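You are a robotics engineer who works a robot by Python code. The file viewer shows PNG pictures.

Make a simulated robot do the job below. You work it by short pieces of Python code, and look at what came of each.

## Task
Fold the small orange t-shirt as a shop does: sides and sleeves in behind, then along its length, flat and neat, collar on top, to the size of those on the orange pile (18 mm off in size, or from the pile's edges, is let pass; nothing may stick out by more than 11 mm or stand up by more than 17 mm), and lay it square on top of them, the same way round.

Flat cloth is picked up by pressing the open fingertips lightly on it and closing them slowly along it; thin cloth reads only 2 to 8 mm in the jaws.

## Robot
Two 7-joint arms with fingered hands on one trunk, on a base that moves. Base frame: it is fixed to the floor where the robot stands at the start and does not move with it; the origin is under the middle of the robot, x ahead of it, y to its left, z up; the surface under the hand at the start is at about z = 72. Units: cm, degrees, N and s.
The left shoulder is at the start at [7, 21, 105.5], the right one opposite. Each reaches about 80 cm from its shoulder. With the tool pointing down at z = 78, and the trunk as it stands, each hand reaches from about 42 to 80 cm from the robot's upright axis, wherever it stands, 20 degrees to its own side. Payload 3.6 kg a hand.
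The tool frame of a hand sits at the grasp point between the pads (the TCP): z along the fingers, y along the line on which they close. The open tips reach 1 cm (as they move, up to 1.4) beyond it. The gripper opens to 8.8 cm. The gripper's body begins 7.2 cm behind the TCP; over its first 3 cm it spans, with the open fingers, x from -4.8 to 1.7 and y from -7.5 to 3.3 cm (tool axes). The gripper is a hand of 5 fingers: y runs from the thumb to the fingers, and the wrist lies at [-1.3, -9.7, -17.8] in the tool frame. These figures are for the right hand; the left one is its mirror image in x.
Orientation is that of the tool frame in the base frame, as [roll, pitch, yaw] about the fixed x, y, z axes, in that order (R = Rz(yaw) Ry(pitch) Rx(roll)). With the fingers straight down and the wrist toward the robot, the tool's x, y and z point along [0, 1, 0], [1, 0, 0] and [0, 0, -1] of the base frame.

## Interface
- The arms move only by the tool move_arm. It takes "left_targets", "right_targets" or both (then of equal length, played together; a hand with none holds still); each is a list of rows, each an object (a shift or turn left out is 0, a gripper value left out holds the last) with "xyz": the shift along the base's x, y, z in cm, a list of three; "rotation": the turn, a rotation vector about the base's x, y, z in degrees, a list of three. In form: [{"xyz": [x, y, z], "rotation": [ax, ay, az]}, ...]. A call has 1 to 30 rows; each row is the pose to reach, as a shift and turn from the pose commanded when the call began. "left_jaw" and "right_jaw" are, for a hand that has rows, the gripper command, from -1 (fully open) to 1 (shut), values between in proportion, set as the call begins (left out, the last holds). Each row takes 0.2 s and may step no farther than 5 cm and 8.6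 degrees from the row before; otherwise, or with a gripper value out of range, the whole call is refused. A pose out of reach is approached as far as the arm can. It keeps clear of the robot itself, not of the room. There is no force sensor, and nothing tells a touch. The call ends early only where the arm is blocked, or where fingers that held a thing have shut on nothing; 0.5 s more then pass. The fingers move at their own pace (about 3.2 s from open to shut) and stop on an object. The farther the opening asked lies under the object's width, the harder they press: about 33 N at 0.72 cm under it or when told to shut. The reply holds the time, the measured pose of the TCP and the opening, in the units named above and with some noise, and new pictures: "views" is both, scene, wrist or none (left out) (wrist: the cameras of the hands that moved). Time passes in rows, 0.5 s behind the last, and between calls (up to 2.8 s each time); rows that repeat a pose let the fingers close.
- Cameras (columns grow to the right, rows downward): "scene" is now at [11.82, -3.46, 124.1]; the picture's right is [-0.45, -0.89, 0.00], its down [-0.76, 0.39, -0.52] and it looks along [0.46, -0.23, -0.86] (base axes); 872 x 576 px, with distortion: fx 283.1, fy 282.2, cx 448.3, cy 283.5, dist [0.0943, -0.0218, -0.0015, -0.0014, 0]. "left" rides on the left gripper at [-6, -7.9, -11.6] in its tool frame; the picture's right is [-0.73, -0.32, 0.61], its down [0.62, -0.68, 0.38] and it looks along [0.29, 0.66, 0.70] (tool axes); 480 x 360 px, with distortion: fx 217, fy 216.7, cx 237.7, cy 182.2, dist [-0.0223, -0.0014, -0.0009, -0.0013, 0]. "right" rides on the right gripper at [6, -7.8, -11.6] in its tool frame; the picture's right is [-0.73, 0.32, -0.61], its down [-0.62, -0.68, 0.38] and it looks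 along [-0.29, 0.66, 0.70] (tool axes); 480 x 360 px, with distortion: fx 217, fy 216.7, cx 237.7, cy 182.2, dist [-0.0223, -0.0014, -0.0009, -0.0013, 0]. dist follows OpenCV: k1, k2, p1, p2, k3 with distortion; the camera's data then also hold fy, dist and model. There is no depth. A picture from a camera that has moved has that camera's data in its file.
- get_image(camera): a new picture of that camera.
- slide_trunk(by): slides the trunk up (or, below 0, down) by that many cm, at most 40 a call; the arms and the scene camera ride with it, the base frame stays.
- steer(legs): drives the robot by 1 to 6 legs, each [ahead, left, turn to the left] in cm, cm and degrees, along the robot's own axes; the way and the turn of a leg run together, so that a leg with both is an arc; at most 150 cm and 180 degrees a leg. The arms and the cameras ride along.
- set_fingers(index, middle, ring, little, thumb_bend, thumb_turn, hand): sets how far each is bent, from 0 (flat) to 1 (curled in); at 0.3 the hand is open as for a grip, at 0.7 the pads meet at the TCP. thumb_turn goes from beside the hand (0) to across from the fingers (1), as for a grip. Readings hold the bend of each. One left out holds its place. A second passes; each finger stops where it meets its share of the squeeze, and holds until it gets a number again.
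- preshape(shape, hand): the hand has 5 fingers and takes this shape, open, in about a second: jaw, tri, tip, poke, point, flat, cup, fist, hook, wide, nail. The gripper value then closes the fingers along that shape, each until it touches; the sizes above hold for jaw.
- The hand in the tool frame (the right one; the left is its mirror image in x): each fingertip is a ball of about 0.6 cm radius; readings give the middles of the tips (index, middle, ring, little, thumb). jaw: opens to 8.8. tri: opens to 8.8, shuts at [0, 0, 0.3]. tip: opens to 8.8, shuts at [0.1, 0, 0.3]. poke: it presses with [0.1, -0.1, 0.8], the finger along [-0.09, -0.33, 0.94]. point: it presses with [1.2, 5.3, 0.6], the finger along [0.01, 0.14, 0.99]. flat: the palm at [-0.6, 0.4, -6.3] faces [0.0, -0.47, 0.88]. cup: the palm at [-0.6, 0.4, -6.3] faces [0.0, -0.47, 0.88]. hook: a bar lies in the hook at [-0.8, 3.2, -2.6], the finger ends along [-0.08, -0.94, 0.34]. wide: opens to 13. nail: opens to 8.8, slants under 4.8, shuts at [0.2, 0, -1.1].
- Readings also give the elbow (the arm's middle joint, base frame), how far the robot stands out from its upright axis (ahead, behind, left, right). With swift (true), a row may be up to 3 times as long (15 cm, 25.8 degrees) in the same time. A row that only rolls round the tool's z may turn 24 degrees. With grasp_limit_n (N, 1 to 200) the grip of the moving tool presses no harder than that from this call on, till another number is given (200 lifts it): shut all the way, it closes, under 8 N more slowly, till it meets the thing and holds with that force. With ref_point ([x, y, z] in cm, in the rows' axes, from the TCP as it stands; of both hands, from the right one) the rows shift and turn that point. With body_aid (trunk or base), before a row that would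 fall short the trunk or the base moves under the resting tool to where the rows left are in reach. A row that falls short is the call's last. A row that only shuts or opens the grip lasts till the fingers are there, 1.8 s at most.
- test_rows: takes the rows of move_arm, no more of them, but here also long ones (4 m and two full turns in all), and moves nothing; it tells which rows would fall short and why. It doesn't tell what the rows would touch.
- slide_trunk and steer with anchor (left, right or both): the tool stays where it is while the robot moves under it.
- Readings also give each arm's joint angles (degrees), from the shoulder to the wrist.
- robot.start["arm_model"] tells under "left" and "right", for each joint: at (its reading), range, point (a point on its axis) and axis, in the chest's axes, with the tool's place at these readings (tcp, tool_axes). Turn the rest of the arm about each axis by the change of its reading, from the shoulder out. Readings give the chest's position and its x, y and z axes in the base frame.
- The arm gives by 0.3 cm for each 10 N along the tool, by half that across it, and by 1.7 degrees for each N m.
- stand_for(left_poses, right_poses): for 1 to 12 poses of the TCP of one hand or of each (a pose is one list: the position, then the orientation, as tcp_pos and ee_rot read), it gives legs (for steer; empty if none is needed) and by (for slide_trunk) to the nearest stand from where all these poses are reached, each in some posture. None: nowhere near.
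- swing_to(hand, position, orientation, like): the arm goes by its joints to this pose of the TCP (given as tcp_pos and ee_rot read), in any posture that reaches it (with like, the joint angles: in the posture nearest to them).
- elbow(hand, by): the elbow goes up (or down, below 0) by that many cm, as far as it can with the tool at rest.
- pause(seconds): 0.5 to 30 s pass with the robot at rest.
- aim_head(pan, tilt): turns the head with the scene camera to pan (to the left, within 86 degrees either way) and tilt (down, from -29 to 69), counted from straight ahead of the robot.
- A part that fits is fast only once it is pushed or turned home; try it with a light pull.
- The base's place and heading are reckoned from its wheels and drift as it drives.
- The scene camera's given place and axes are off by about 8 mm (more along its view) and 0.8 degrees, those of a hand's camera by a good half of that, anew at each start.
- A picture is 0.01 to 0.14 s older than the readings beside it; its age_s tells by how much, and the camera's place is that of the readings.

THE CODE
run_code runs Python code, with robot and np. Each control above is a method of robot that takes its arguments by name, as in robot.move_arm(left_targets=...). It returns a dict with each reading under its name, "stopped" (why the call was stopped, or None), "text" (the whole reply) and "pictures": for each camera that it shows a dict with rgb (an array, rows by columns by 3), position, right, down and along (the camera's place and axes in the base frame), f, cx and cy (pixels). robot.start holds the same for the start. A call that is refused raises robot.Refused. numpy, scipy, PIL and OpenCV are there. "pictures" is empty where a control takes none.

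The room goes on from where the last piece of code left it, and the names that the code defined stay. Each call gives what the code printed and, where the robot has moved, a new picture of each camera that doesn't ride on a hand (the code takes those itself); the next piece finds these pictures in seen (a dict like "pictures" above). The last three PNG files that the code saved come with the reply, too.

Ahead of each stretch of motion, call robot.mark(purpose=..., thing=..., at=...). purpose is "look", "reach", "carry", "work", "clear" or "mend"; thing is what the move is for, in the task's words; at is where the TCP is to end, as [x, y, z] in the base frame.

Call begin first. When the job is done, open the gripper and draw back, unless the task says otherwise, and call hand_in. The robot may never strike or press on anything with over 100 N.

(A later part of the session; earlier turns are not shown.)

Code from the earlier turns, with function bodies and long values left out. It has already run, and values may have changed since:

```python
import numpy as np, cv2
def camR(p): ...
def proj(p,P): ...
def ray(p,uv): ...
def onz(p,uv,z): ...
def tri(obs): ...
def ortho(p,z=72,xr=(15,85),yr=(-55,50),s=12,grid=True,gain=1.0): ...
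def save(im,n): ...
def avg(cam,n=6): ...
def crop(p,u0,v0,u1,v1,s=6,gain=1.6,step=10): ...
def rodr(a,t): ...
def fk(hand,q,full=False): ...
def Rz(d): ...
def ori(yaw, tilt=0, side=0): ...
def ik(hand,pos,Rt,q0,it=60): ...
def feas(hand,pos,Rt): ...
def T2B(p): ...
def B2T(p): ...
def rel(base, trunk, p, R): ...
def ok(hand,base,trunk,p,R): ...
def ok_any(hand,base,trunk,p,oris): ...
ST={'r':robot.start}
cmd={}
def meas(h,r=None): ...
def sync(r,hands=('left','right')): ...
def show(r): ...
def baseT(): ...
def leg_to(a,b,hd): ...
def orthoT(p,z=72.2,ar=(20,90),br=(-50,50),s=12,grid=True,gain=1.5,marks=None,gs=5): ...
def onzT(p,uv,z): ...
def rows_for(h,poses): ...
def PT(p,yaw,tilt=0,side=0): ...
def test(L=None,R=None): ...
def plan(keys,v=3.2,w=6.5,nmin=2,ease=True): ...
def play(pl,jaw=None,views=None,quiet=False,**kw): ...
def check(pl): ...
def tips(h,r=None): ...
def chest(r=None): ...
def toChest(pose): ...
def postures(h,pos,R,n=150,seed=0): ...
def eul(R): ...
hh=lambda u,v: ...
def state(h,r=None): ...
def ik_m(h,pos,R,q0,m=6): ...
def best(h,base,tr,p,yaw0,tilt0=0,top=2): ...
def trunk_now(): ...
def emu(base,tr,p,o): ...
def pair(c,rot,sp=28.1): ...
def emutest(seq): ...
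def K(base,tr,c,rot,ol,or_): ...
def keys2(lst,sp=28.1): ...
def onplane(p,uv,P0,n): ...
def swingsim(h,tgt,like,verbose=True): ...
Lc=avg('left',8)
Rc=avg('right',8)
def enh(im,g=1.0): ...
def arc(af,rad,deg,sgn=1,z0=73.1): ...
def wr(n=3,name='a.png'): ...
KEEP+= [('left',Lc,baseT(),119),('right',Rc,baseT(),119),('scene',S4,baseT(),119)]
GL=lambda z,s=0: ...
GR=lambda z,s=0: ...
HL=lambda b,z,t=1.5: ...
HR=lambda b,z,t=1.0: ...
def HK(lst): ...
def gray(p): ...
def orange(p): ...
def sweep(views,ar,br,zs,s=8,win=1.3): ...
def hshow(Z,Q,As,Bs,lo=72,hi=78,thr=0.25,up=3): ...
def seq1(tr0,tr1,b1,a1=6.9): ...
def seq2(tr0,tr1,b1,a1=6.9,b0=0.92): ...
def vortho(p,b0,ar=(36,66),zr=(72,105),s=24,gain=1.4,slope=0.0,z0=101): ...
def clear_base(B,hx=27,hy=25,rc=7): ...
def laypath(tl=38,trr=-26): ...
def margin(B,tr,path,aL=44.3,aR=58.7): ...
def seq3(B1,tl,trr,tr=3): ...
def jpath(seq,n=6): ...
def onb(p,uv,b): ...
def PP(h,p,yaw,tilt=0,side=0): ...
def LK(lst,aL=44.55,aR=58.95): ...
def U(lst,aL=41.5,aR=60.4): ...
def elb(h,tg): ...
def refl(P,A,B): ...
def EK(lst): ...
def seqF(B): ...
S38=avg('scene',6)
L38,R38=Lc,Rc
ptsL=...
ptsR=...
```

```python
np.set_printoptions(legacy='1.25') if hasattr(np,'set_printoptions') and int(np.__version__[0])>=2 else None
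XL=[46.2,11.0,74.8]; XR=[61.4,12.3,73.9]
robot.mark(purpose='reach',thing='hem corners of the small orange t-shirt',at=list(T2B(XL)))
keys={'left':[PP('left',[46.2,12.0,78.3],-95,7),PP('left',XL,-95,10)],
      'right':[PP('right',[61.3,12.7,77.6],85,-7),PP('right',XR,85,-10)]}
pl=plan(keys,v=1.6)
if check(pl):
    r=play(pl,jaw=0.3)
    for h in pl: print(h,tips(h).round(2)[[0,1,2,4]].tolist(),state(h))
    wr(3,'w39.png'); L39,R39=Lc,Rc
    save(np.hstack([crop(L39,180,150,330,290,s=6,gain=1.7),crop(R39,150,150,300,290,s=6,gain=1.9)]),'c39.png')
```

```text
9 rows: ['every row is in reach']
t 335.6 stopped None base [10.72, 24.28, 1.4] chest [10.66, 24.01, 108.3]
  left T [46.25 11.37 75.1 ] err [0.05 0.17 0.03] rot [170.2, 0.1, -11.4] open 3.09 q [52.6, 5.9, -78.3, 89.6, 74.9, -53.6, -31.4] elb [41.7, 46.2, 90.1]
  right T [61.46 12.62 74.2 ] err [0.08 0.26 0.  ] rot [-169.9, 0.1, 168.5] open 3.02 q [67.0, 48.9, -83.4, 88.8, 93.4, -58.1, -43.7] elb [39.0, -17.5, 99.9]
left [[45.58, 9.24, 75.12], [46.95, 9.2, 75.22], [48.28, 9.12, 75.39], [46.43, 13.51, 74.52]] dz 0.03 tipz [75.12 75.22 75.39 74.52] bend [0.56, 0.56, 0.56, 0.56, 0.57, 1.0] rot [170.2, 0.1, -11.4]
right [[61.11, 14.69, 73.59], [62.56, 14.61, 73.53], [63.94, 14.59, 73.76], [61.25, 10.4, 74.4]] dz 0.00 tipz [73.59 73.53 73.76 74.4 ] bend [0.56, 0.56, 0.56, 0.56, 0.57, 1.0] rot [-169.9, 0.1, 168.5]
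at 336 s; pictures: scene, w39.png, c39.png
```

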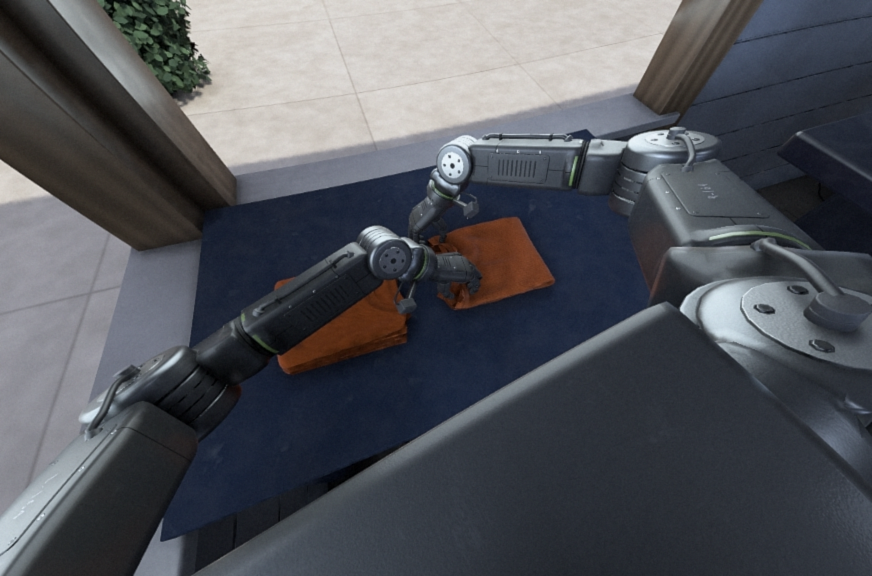

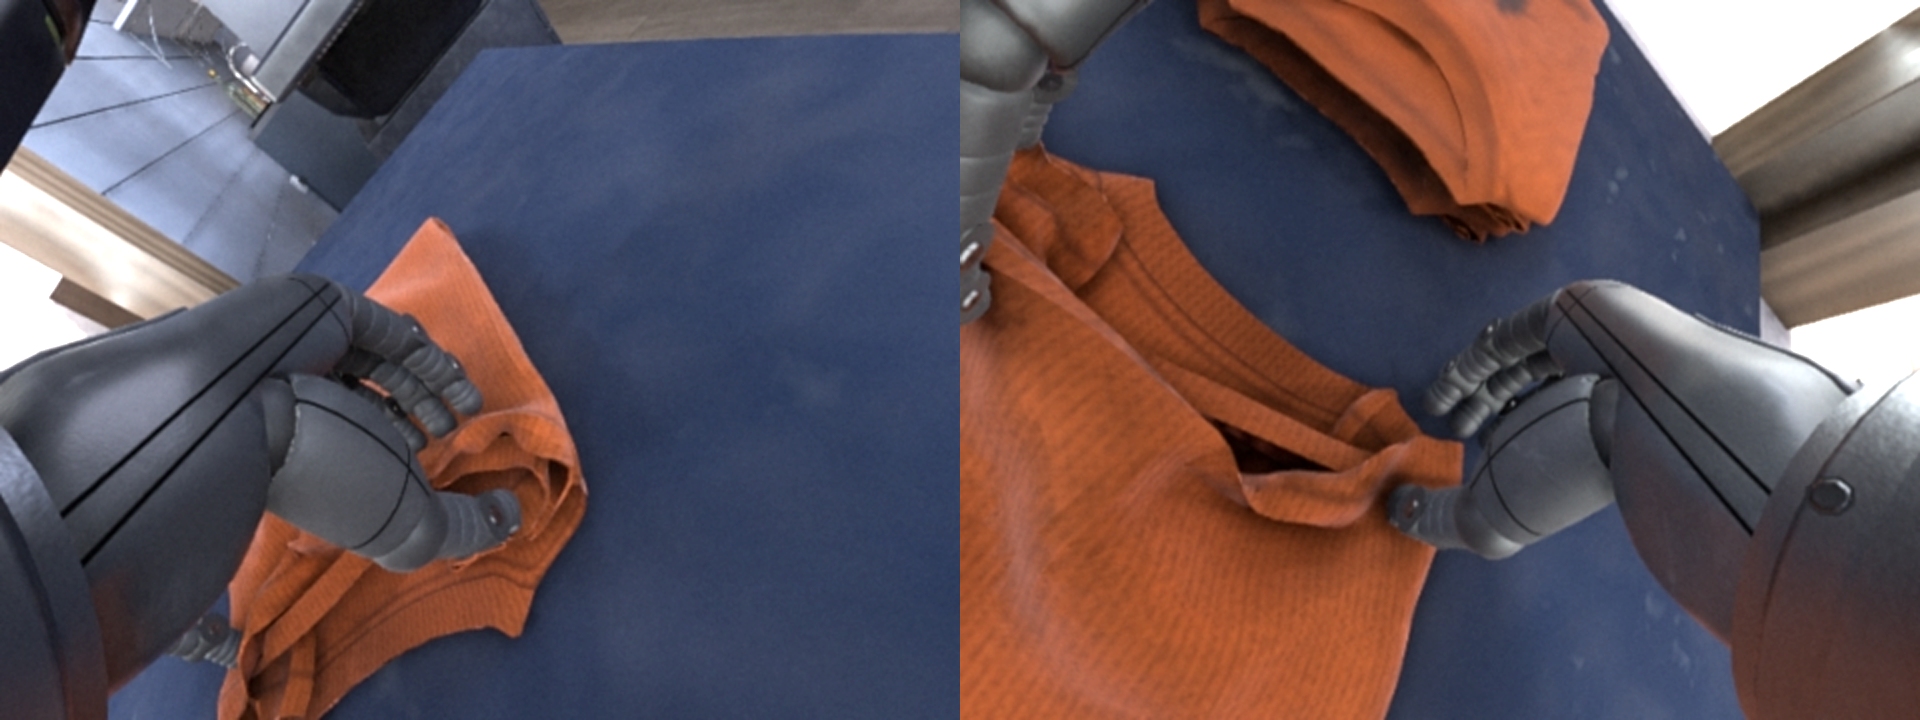

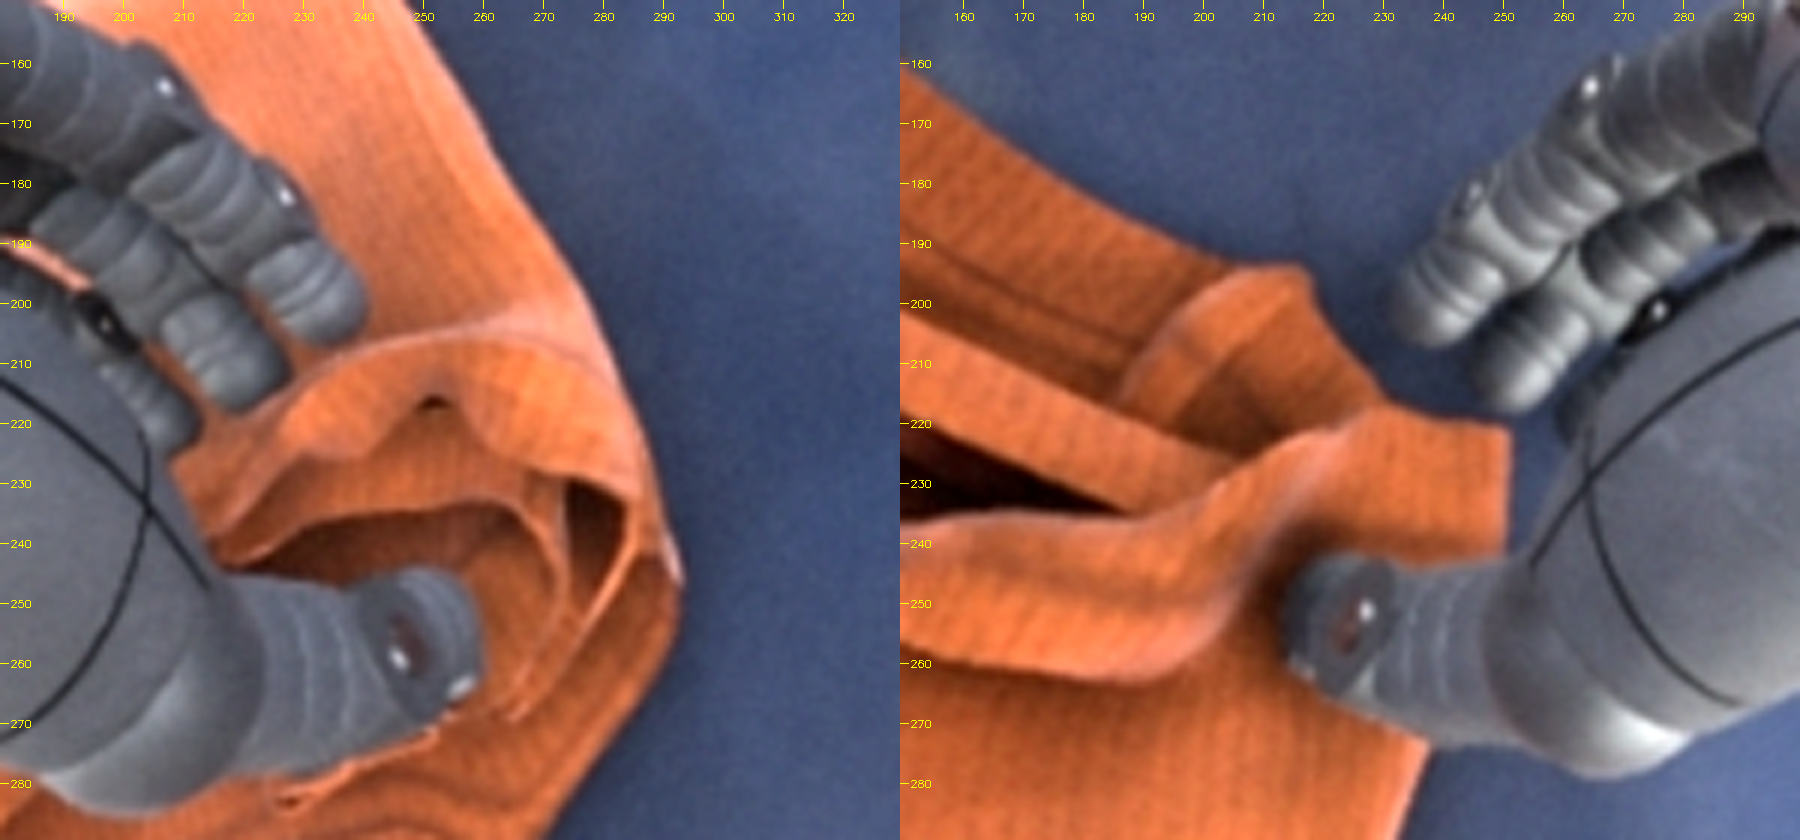

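```python
robot.mark(purpose='work',thing='hem of the small orange t-shirt',at=list(T2B([46.2,11.0,77])))
XR2=[61.4,12.0,73.9]
pl={'left':[cmd['left']]*8,'right':[PP('right',[61.4,12.3-0.3*min(1,(i+1)/4),73.9],85,-10) for i in range(8)]}
r=play(pl,jaw=1,grasp_limit_n=9)
for h in pl: print(h,tips(h).round(2)[[0,1,2,4]].tolist(),state(h))
wr(3,'w40.png'); L40,R40=Lc,Rc
save(np.hstack([crop(L40,180,150,330,290,s=6,gain=1.7),crop(R40,150,150,300,290,s=6,gain=1.9)]),'c40.png')
```

```text
t 339.1 stopped None base [10.72, 24.28, 1.4] chest [10.65, 24.0, 108.3]
  left T [46.25 11.37 75.11] err [0.05 0.17 0.04] rot [170.2, 0.1, -11.5] open 0.0 q [52.6, 5.9, -78.3, 89.6, 74.9, -53.6, -31.4] elb [41.7, 46.2, 90.1]
  right T [61.51 12.29 74.19] err [ 0.13  0.23 -0.01] rot [-169.9, 0.1, 168.5] open 0.0 q [66.9, 49.2, -83.2, 88.6, 93.7, -58.2, -44.4] elb [38.9, -17.6, 99.9]
left [[45.88, 10.87, 74.85], [47.19, 11.0, 74.62], [48.58, 11.33, 74.96], [46.38, 11.86, 74.67]] dz 0.04 tipz [74.85 74.62 74.96 74.67] bend [0.67, 0.7, 0.72, 0.72, 0.32, 1.0] rot [170.2, 0.1, -11.5]
right [[61.02, 12.59, 73.71], [62.37, 12.05, 73.84], [63.89, 11.95, 74.14], [61.58, 11.75, 74.0]] dz -0.01 tipz [73.71 73.84 74.14 74.  ] bend [0.7, 0.71, 0.72, 0.72, 0.7, 1.0] rot [-169.9, 0.1, 168.5]
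at 339 s; pictures: scene, w40.png, c40.png
```

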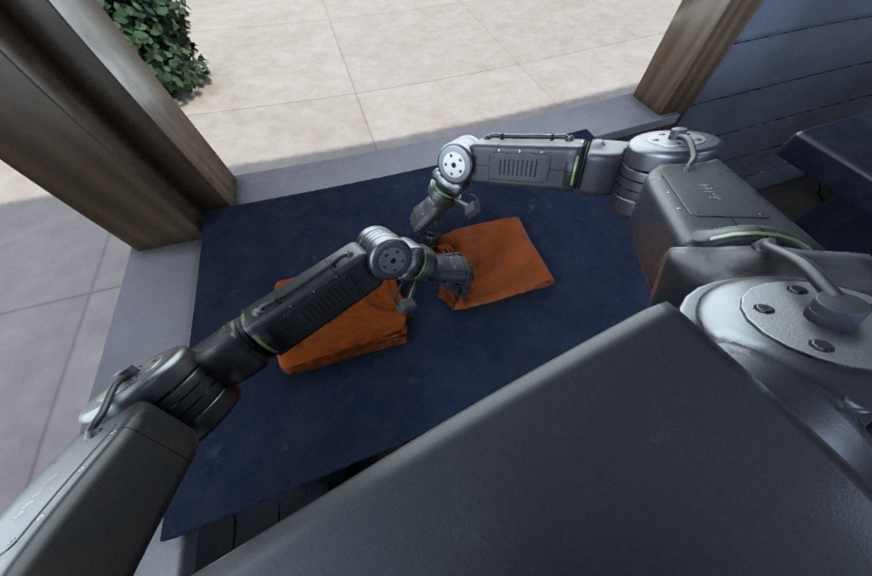

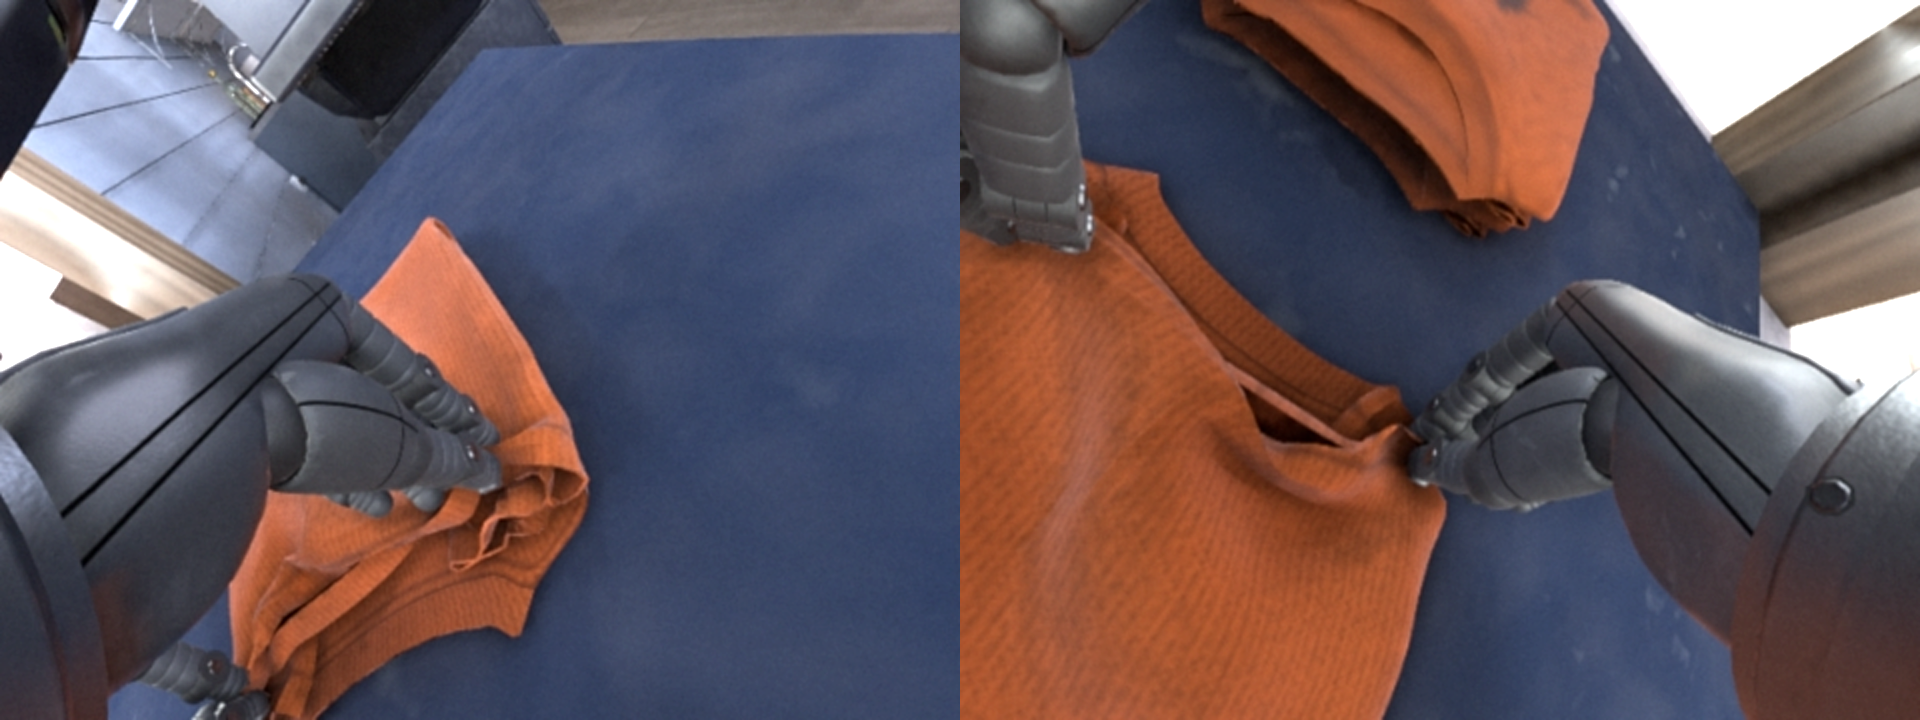

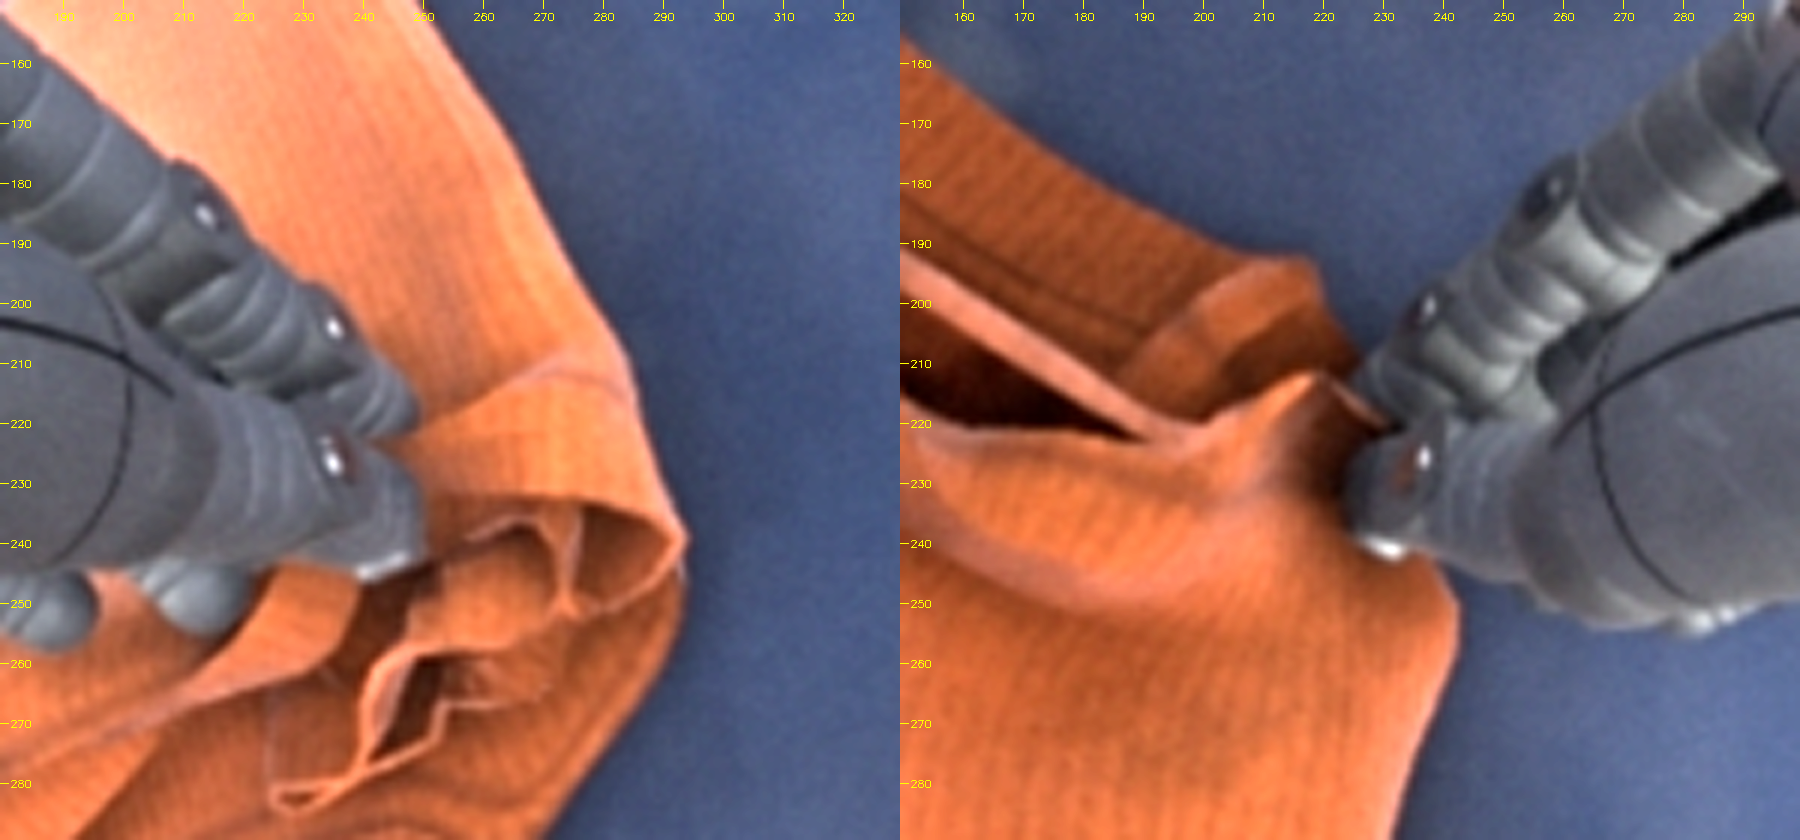

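```python
keys={'left':[PP('left',[46.0,10.4,77.0],-95,20)],
      'right':[PP('right',[61.9,10.6,76.8],85,-20)]}
pl=plan(keys,v=1.0,w=4)
r=play(pl)
for h in pl: print(h,tips(h).round(2)[[0,1,2,4]].tolist(),state(h))
wr(3,'w41.png'); L41,R41=Lc,Rc; S41=avg('scene',4)
save(np.hstack([crop(L41,180,170,330,310,s=6,gain=1.7),crop(R41,130,150,280,290,s=6,gain=1.9)]),'c41.png')
save(crop(S41,400,190,560,330,s=6,gain=1.7),'c41s.png')
```

```text
t 340.7 stopped None base [10.72, 24.28, 1.4] chest [10.65, 24.02, 108.23]
  left T [46.02 10.84 77.23] err [ 0.02  0.19 -0.  ] rot [159.8, -0.1, -11.5] open 0.0 q [48.7, 8.7, -73.9, 92.3, 80.8, -48.7, -38.6] elb [40.4, 47.7, 88.5]
  right T [61.95 10.96 76.99] err [ 0.07  0.26 -0.09] rot [-160.0, 0.1, 168.6] open 0.0 q [74.6, 47.4, -87.6, 89.3, 89.8, -67.1, -37.6] elb [40.4, -16.8, 102.3]
left [[45.65, 10.3, 77.07], [46.95, 10.38, 76.8], [48.34, 10.76, 77.06], [46.15, 11.23, 76.71]] dz -0.00 tipz [77.07 76.8  77.06 76.71] bend [0.67, 0.7, 0.72, 0.72, 0.32, 1.0] rot [159.8, -0.1, -11.5]
right [[61.47, 11.15, 76.67], [62.9, 10.73, 76.62], [64.33, 10.61, 76.96], [61.88, 10.44, 76.82]] dz -0.09 tipz [76.67 76.62 76.96 76.82] bend [0.7, 0.71, 0.72, 0.72, 0.7, 1.0] rot [-160.0, 0.1, 168.6]
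at 341 s; pictures: scene, w41.png, c41.png, c41s.png
```

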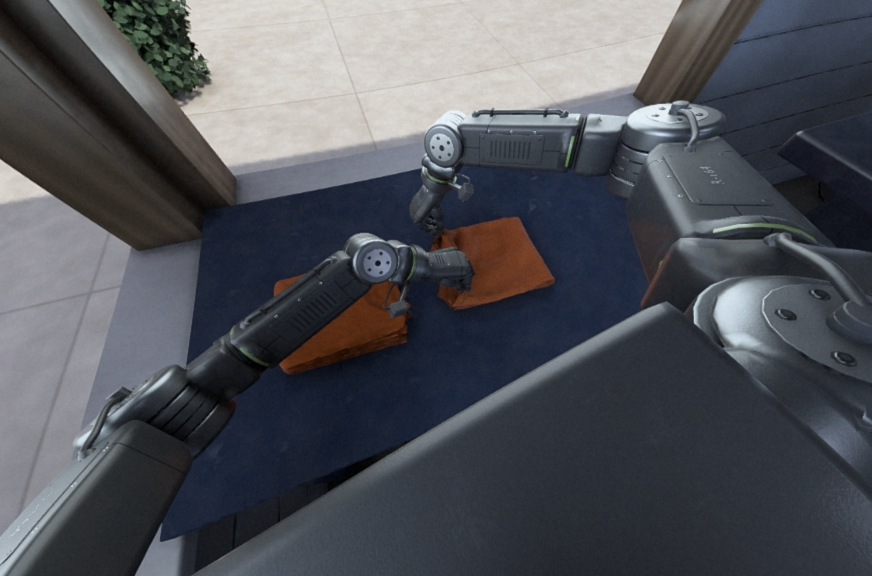

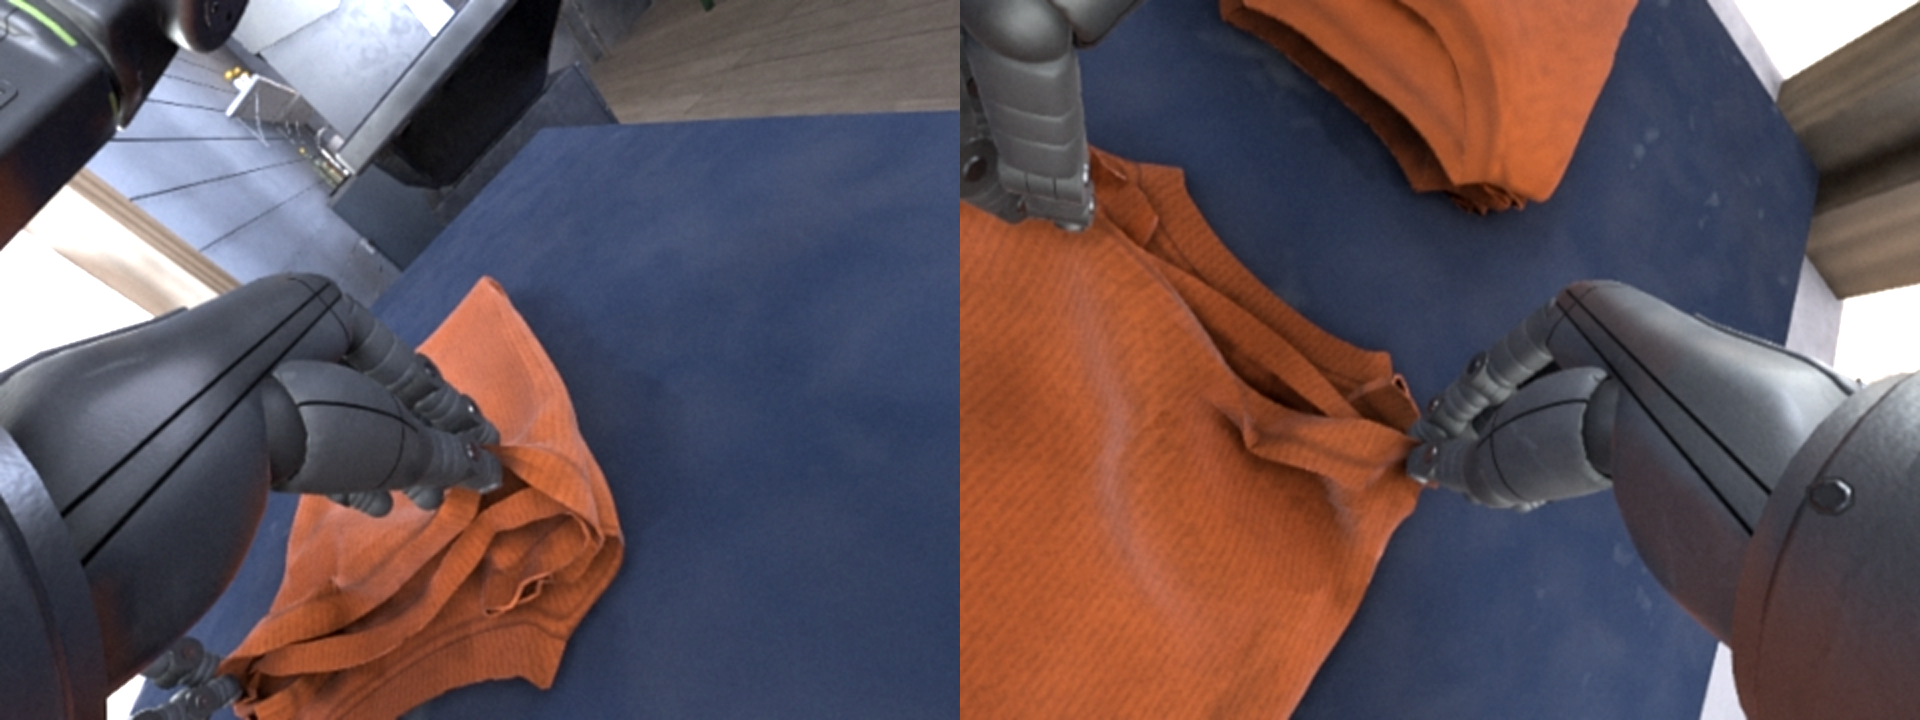

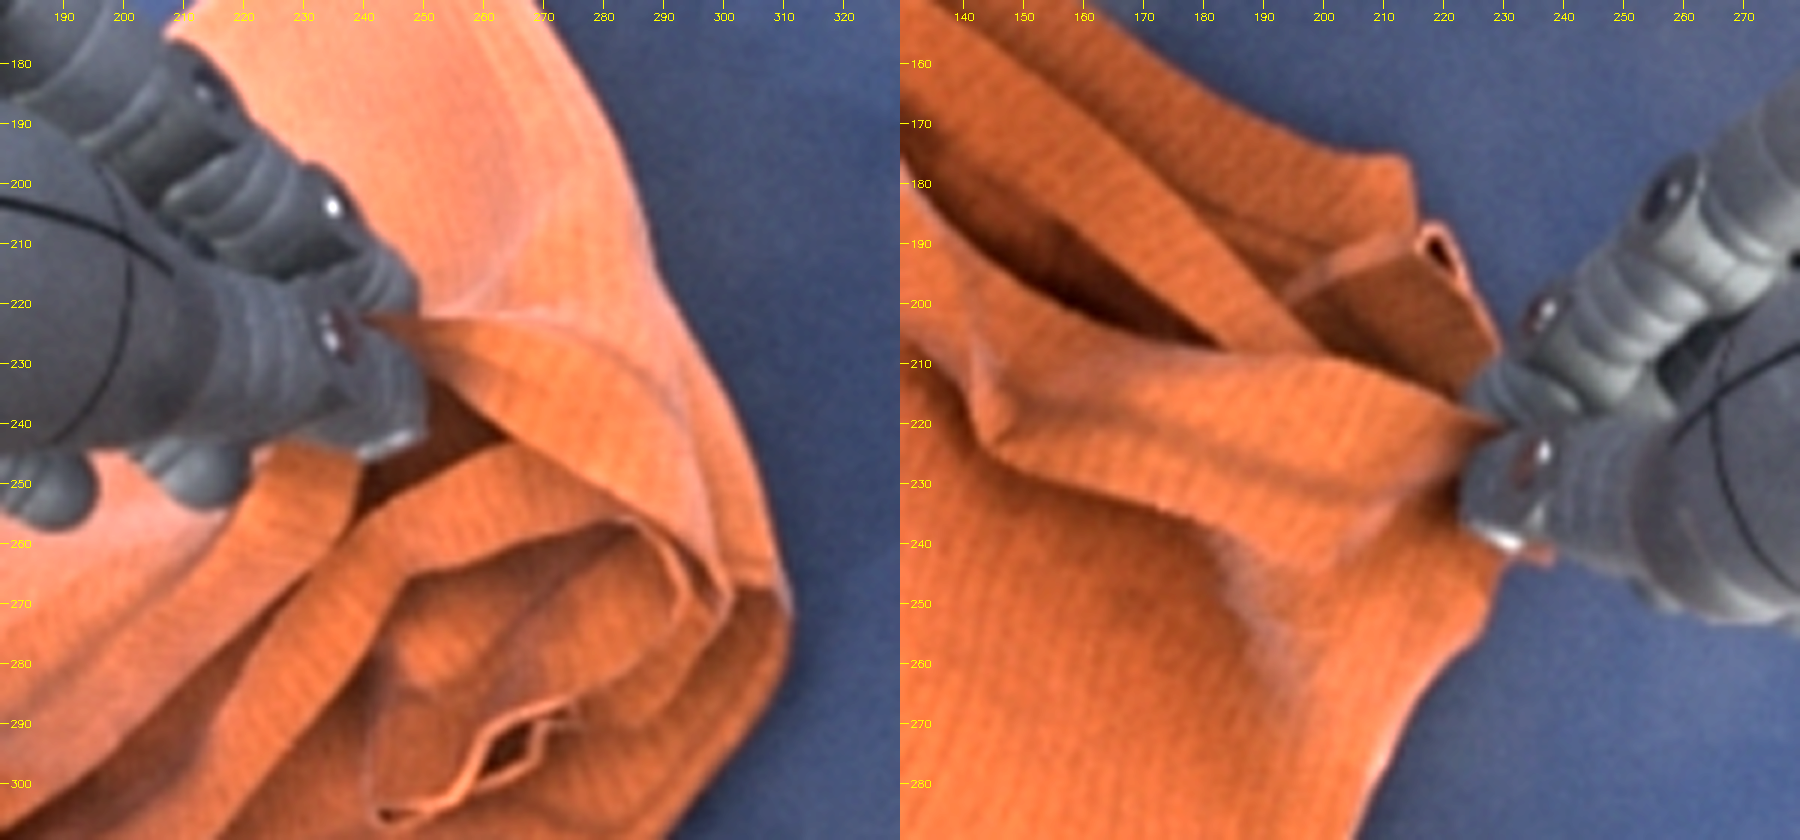

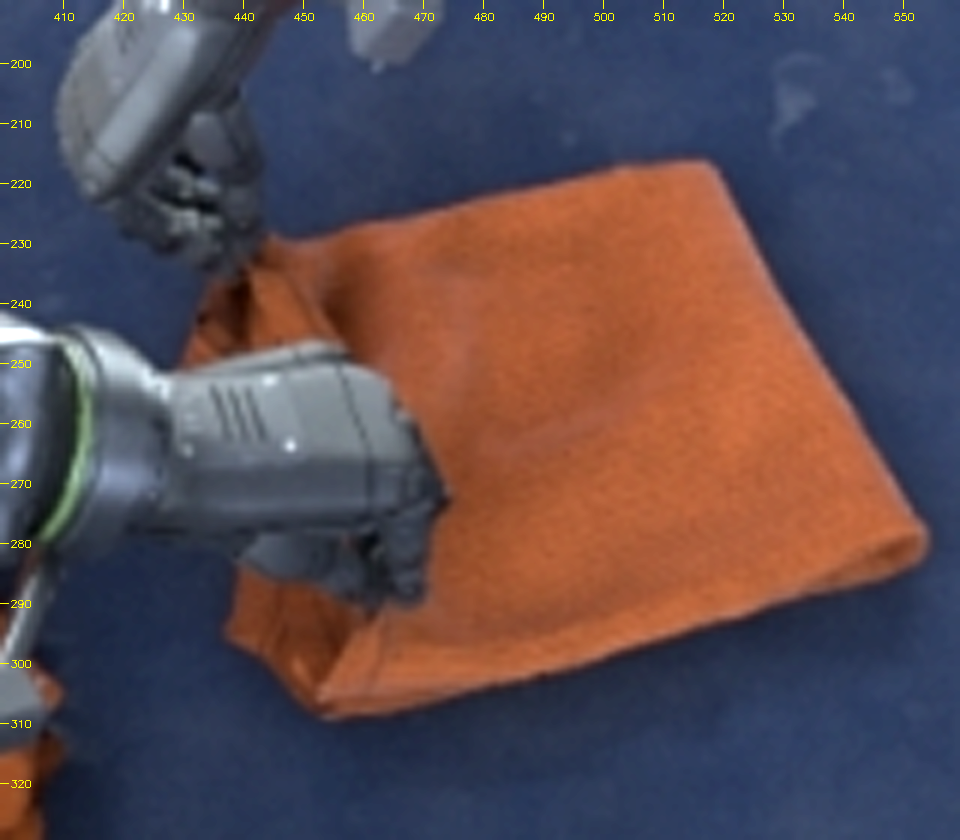

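```python
keys={'left':[PP('left',[45.5,7.8,77.6],-95,25)],
      'right':[PP('right',[62.2,7.4,77.4],85,-25)]}
pl=plan(keys,v=1.0,w=4)
r=play(pl)
wr(3,'w42.png'); L42,R42=Lc,Rc; S42=avg('scene',4)
save(np.hstack([crop(L42,180,190,350,360,s=5,gain=1.7),crop(R42,90,120,280,290,s=5,gain=1.9)]),'c42.png')
save(crop(S42,400,190,560,330,s=6,gain=1.7),'c42s.png')
```

```text
t 342.4 stopped None base [10.72, 24.28, 1.4] chest [10.65, 24.0, 108.23]
  left T [45.51  8.23 77.78] err [ 0.01  0.17 -0.03] rot [154.9, 0.0, -11.5] open 0.0 q [46.3, 5.8, -72.9, 90.1, 82.5, -45.7, -41.8] elb [39.7, 46.2, 87.6]
  right T [62.26  7.76 77.65] err [ 0.08  0.23 -0.02] rot [-155.0, 0.1, 168.6] open 0.0 q [76.2, 48.9, -88.3, 88.7, 88.4, -71.5, -38.7] elb [40.1, -17.4, 103.0]
at 342 s; pictures: scene, w42.png, c42.png, c42s.png
```

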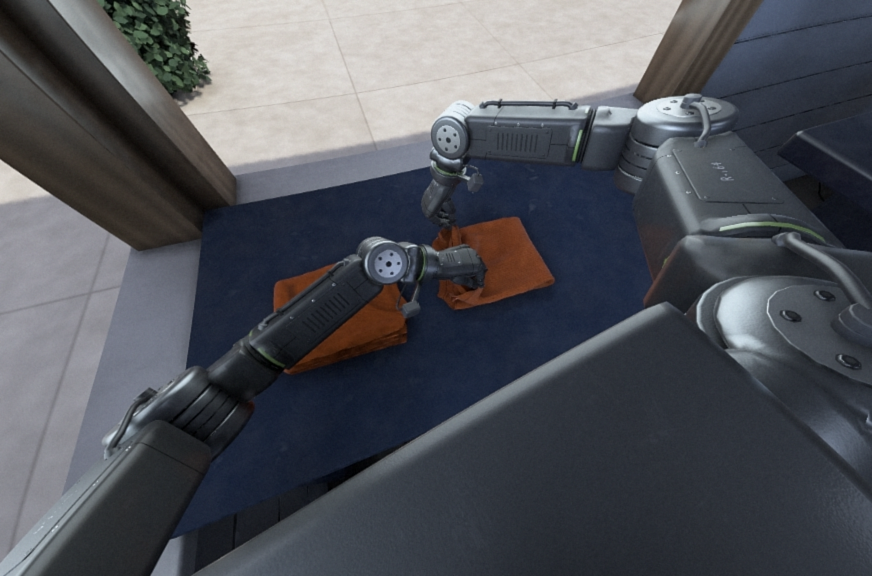

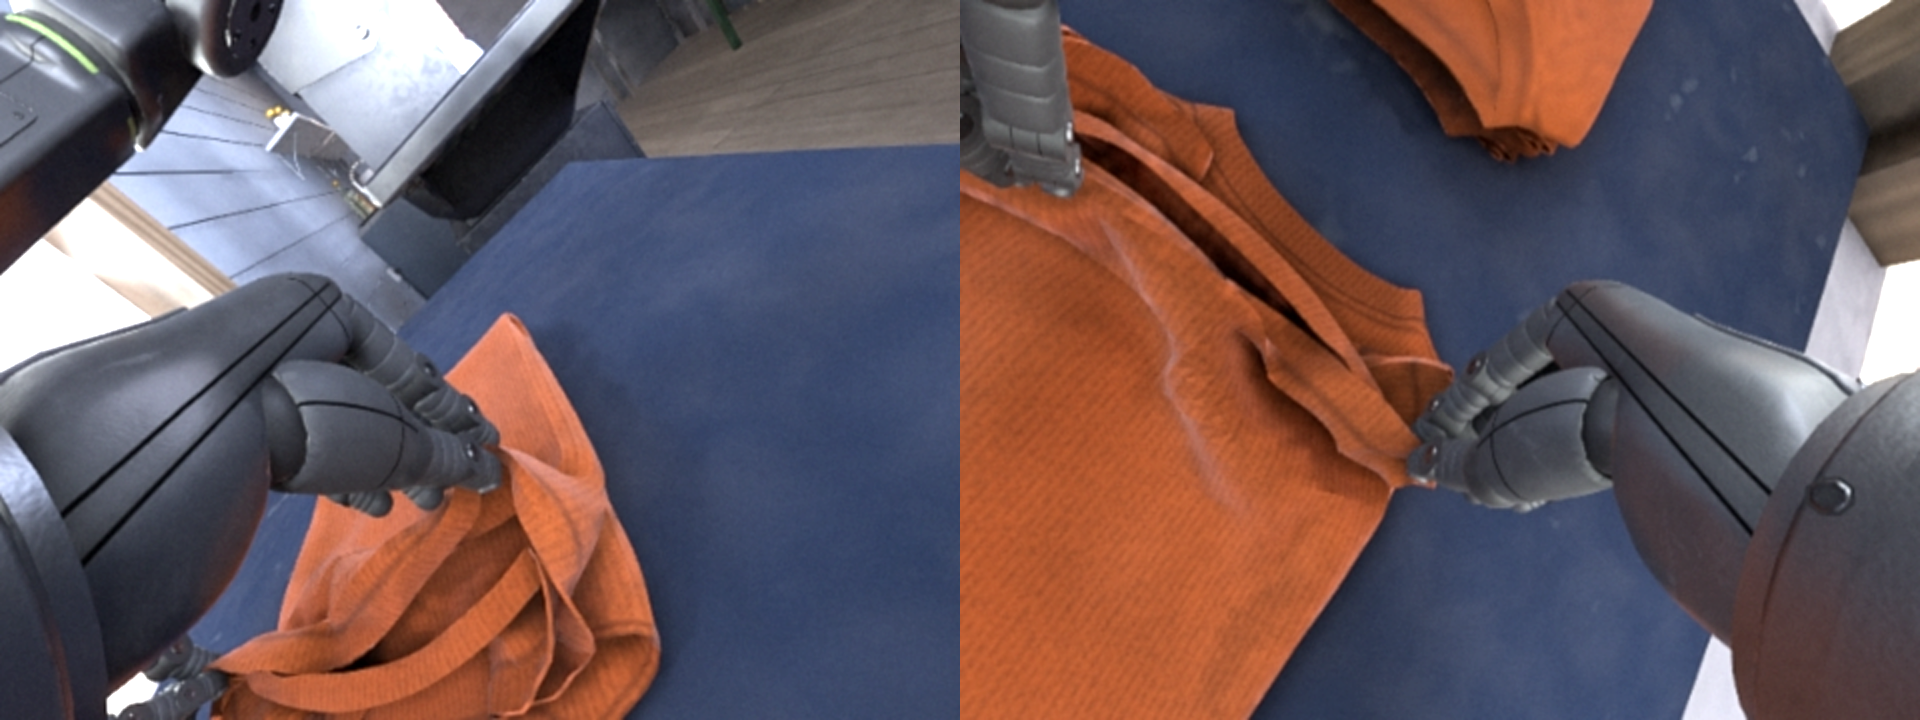

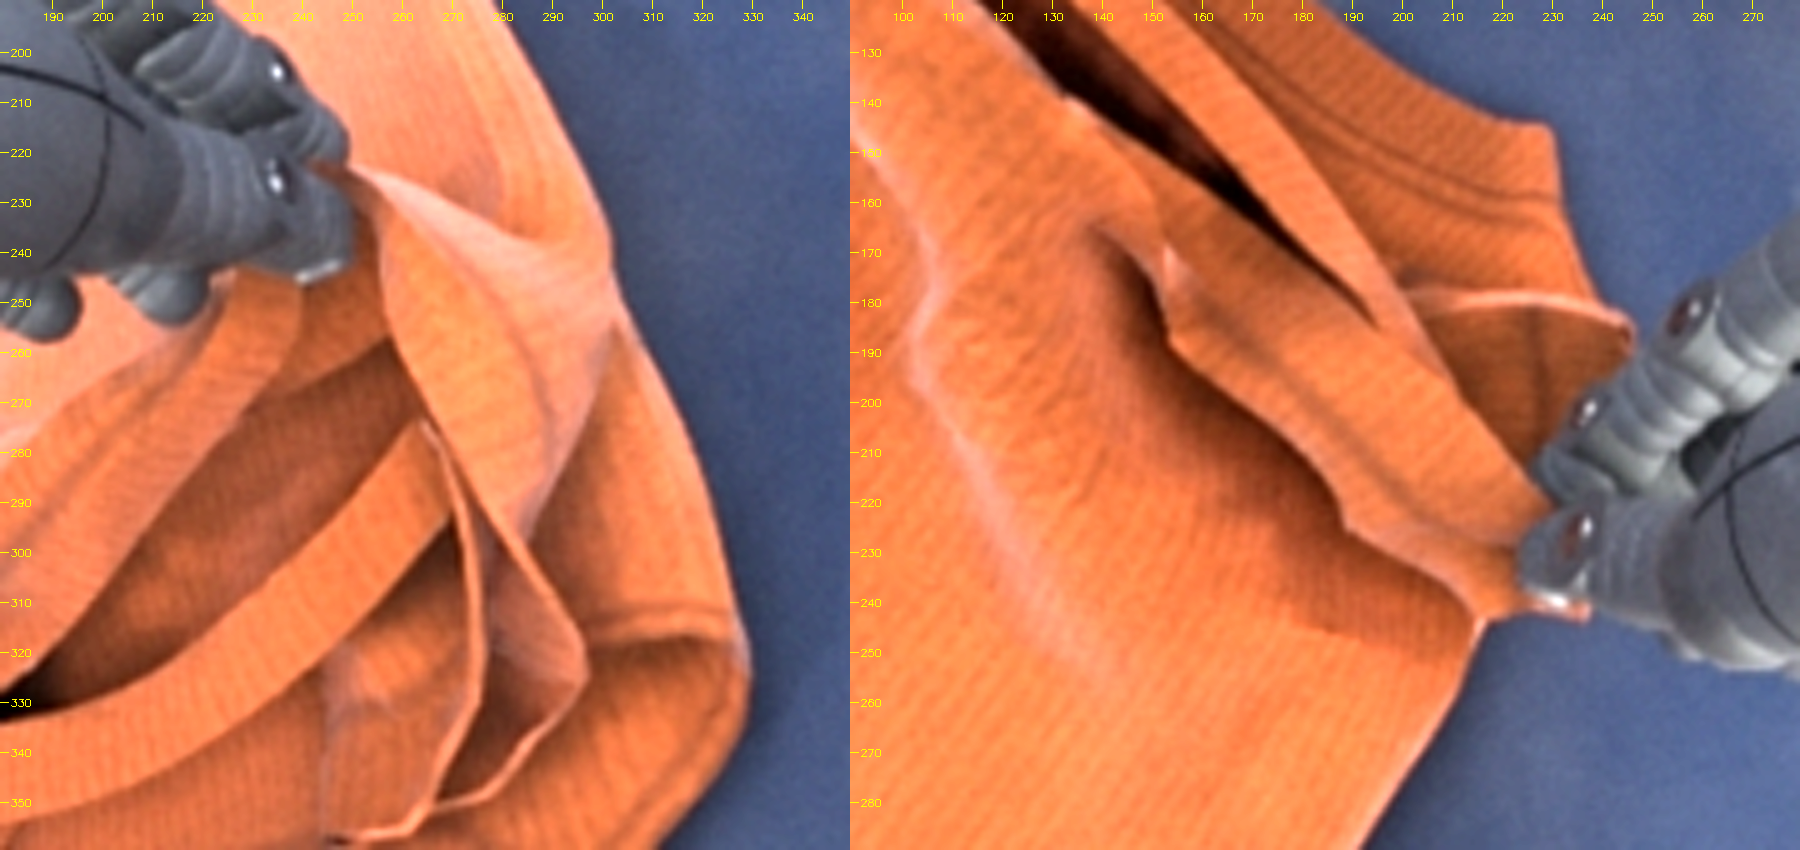

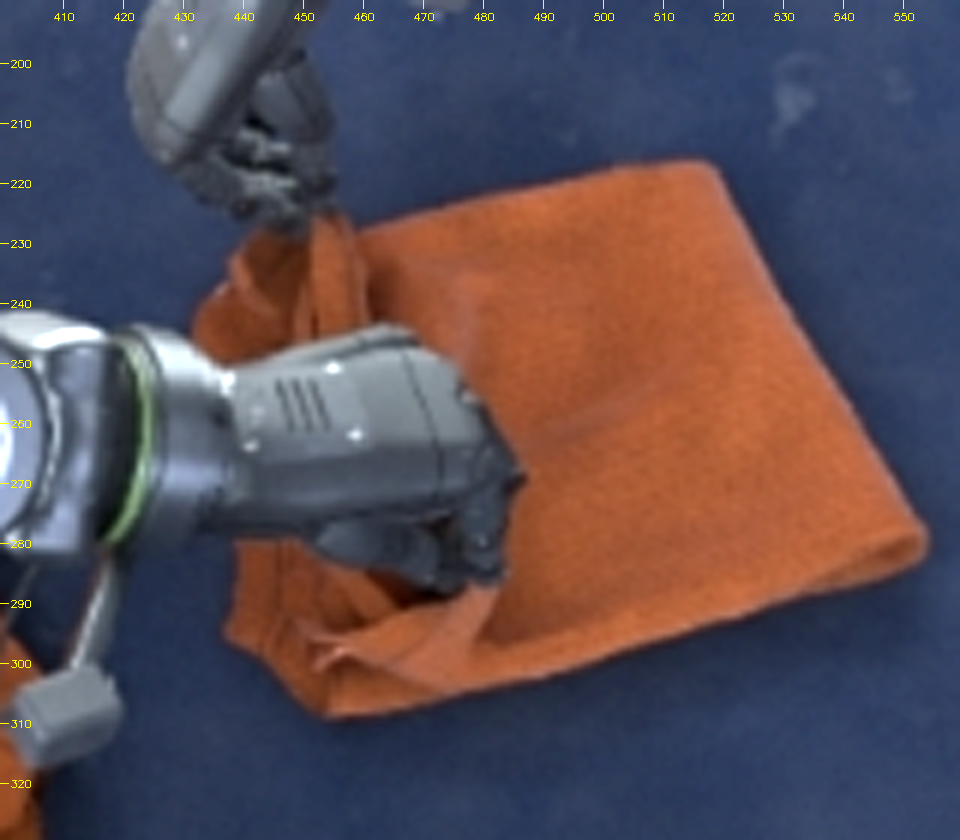

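```python
keys={'left':[PP('left',[45.8,10.4,77.0],-95,27),PP('left',[46.1,12.0,74.7],-95,30)],
      'right':[PP('right',[62.3,10.2,76.7],85,-27),PP('right',[62.4,12.0,74.3],85,-30)]}
pl=plan(keys,v=1.2,w=4)
if check(pl):
    r=play(pl)
    for h in pl: print(h,tips(h).round(2)[[0,1,2,4]].tolist(),state(h))
    wr(3,'w43.png'); L43,R43=Lc,Rc; S43=avg('scene',4)
    save(np.hstack([crop(L43,170,170,320,320,s=6,gain=1.7),crop(R43,120,150,270,300,s=6,gain=1.9)]),'c43.png')
    save(crop(S43,400,190,560,330,s=6,gain=1.7),'c43s.png')
```

```text
7 rows: ['every row is in reach']
t 344.3 stopped None base [10.72, 24.27, 1.4] chest [10.66, 24.03, 108.33]
  left T [46.13 12.43 74.86] err [ 0.03  0.15 -0.02] rot [150.2, -0.1, -11.5] open 0.0 q [40.0, 11.9, -68.6, 89.2, 92.3, -45.5, -57.9] elb [37.2, 49.5, 85.6]
  right T [62.5  12.39 74.56] err [0.11 0.23 0.  ] rot [-150.1, 0.0, 168.6] open 0.0 q [77.3, 38.6, -94.9, 83.1, 85.1, -70.0, -32.4] elb [43.3, -13.0, 102.4]
left [[45.76, 11.87, 74.79], [47.06, 11.9, 74.5], [48.46, 12.32, 74.67], [46.25, 12.73, 74.28]] dz -0.02 tipz [74.79 74.5  74.67 74.28] bend [0.67, 0.7, 0.72, 0.72, 0.32, 1.0] rot [150.2, -0.1, -11.5]
right [[62.01, 12.52, 74.22], [63.45, 12.1, 74.22], [64.88, 12.04, 74.55], [62.43, 11.85, 74.48]] dz 0.00 tipz [74.22 74.22 74.55 74.48] bend [0.7, 0.71, 0.72, 0.72, 0.7, 1.0] rot [-150.1, 0.0, 168.6]
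at 345 s; pictures: scene, w43.png, c43.png, c43s.png
```

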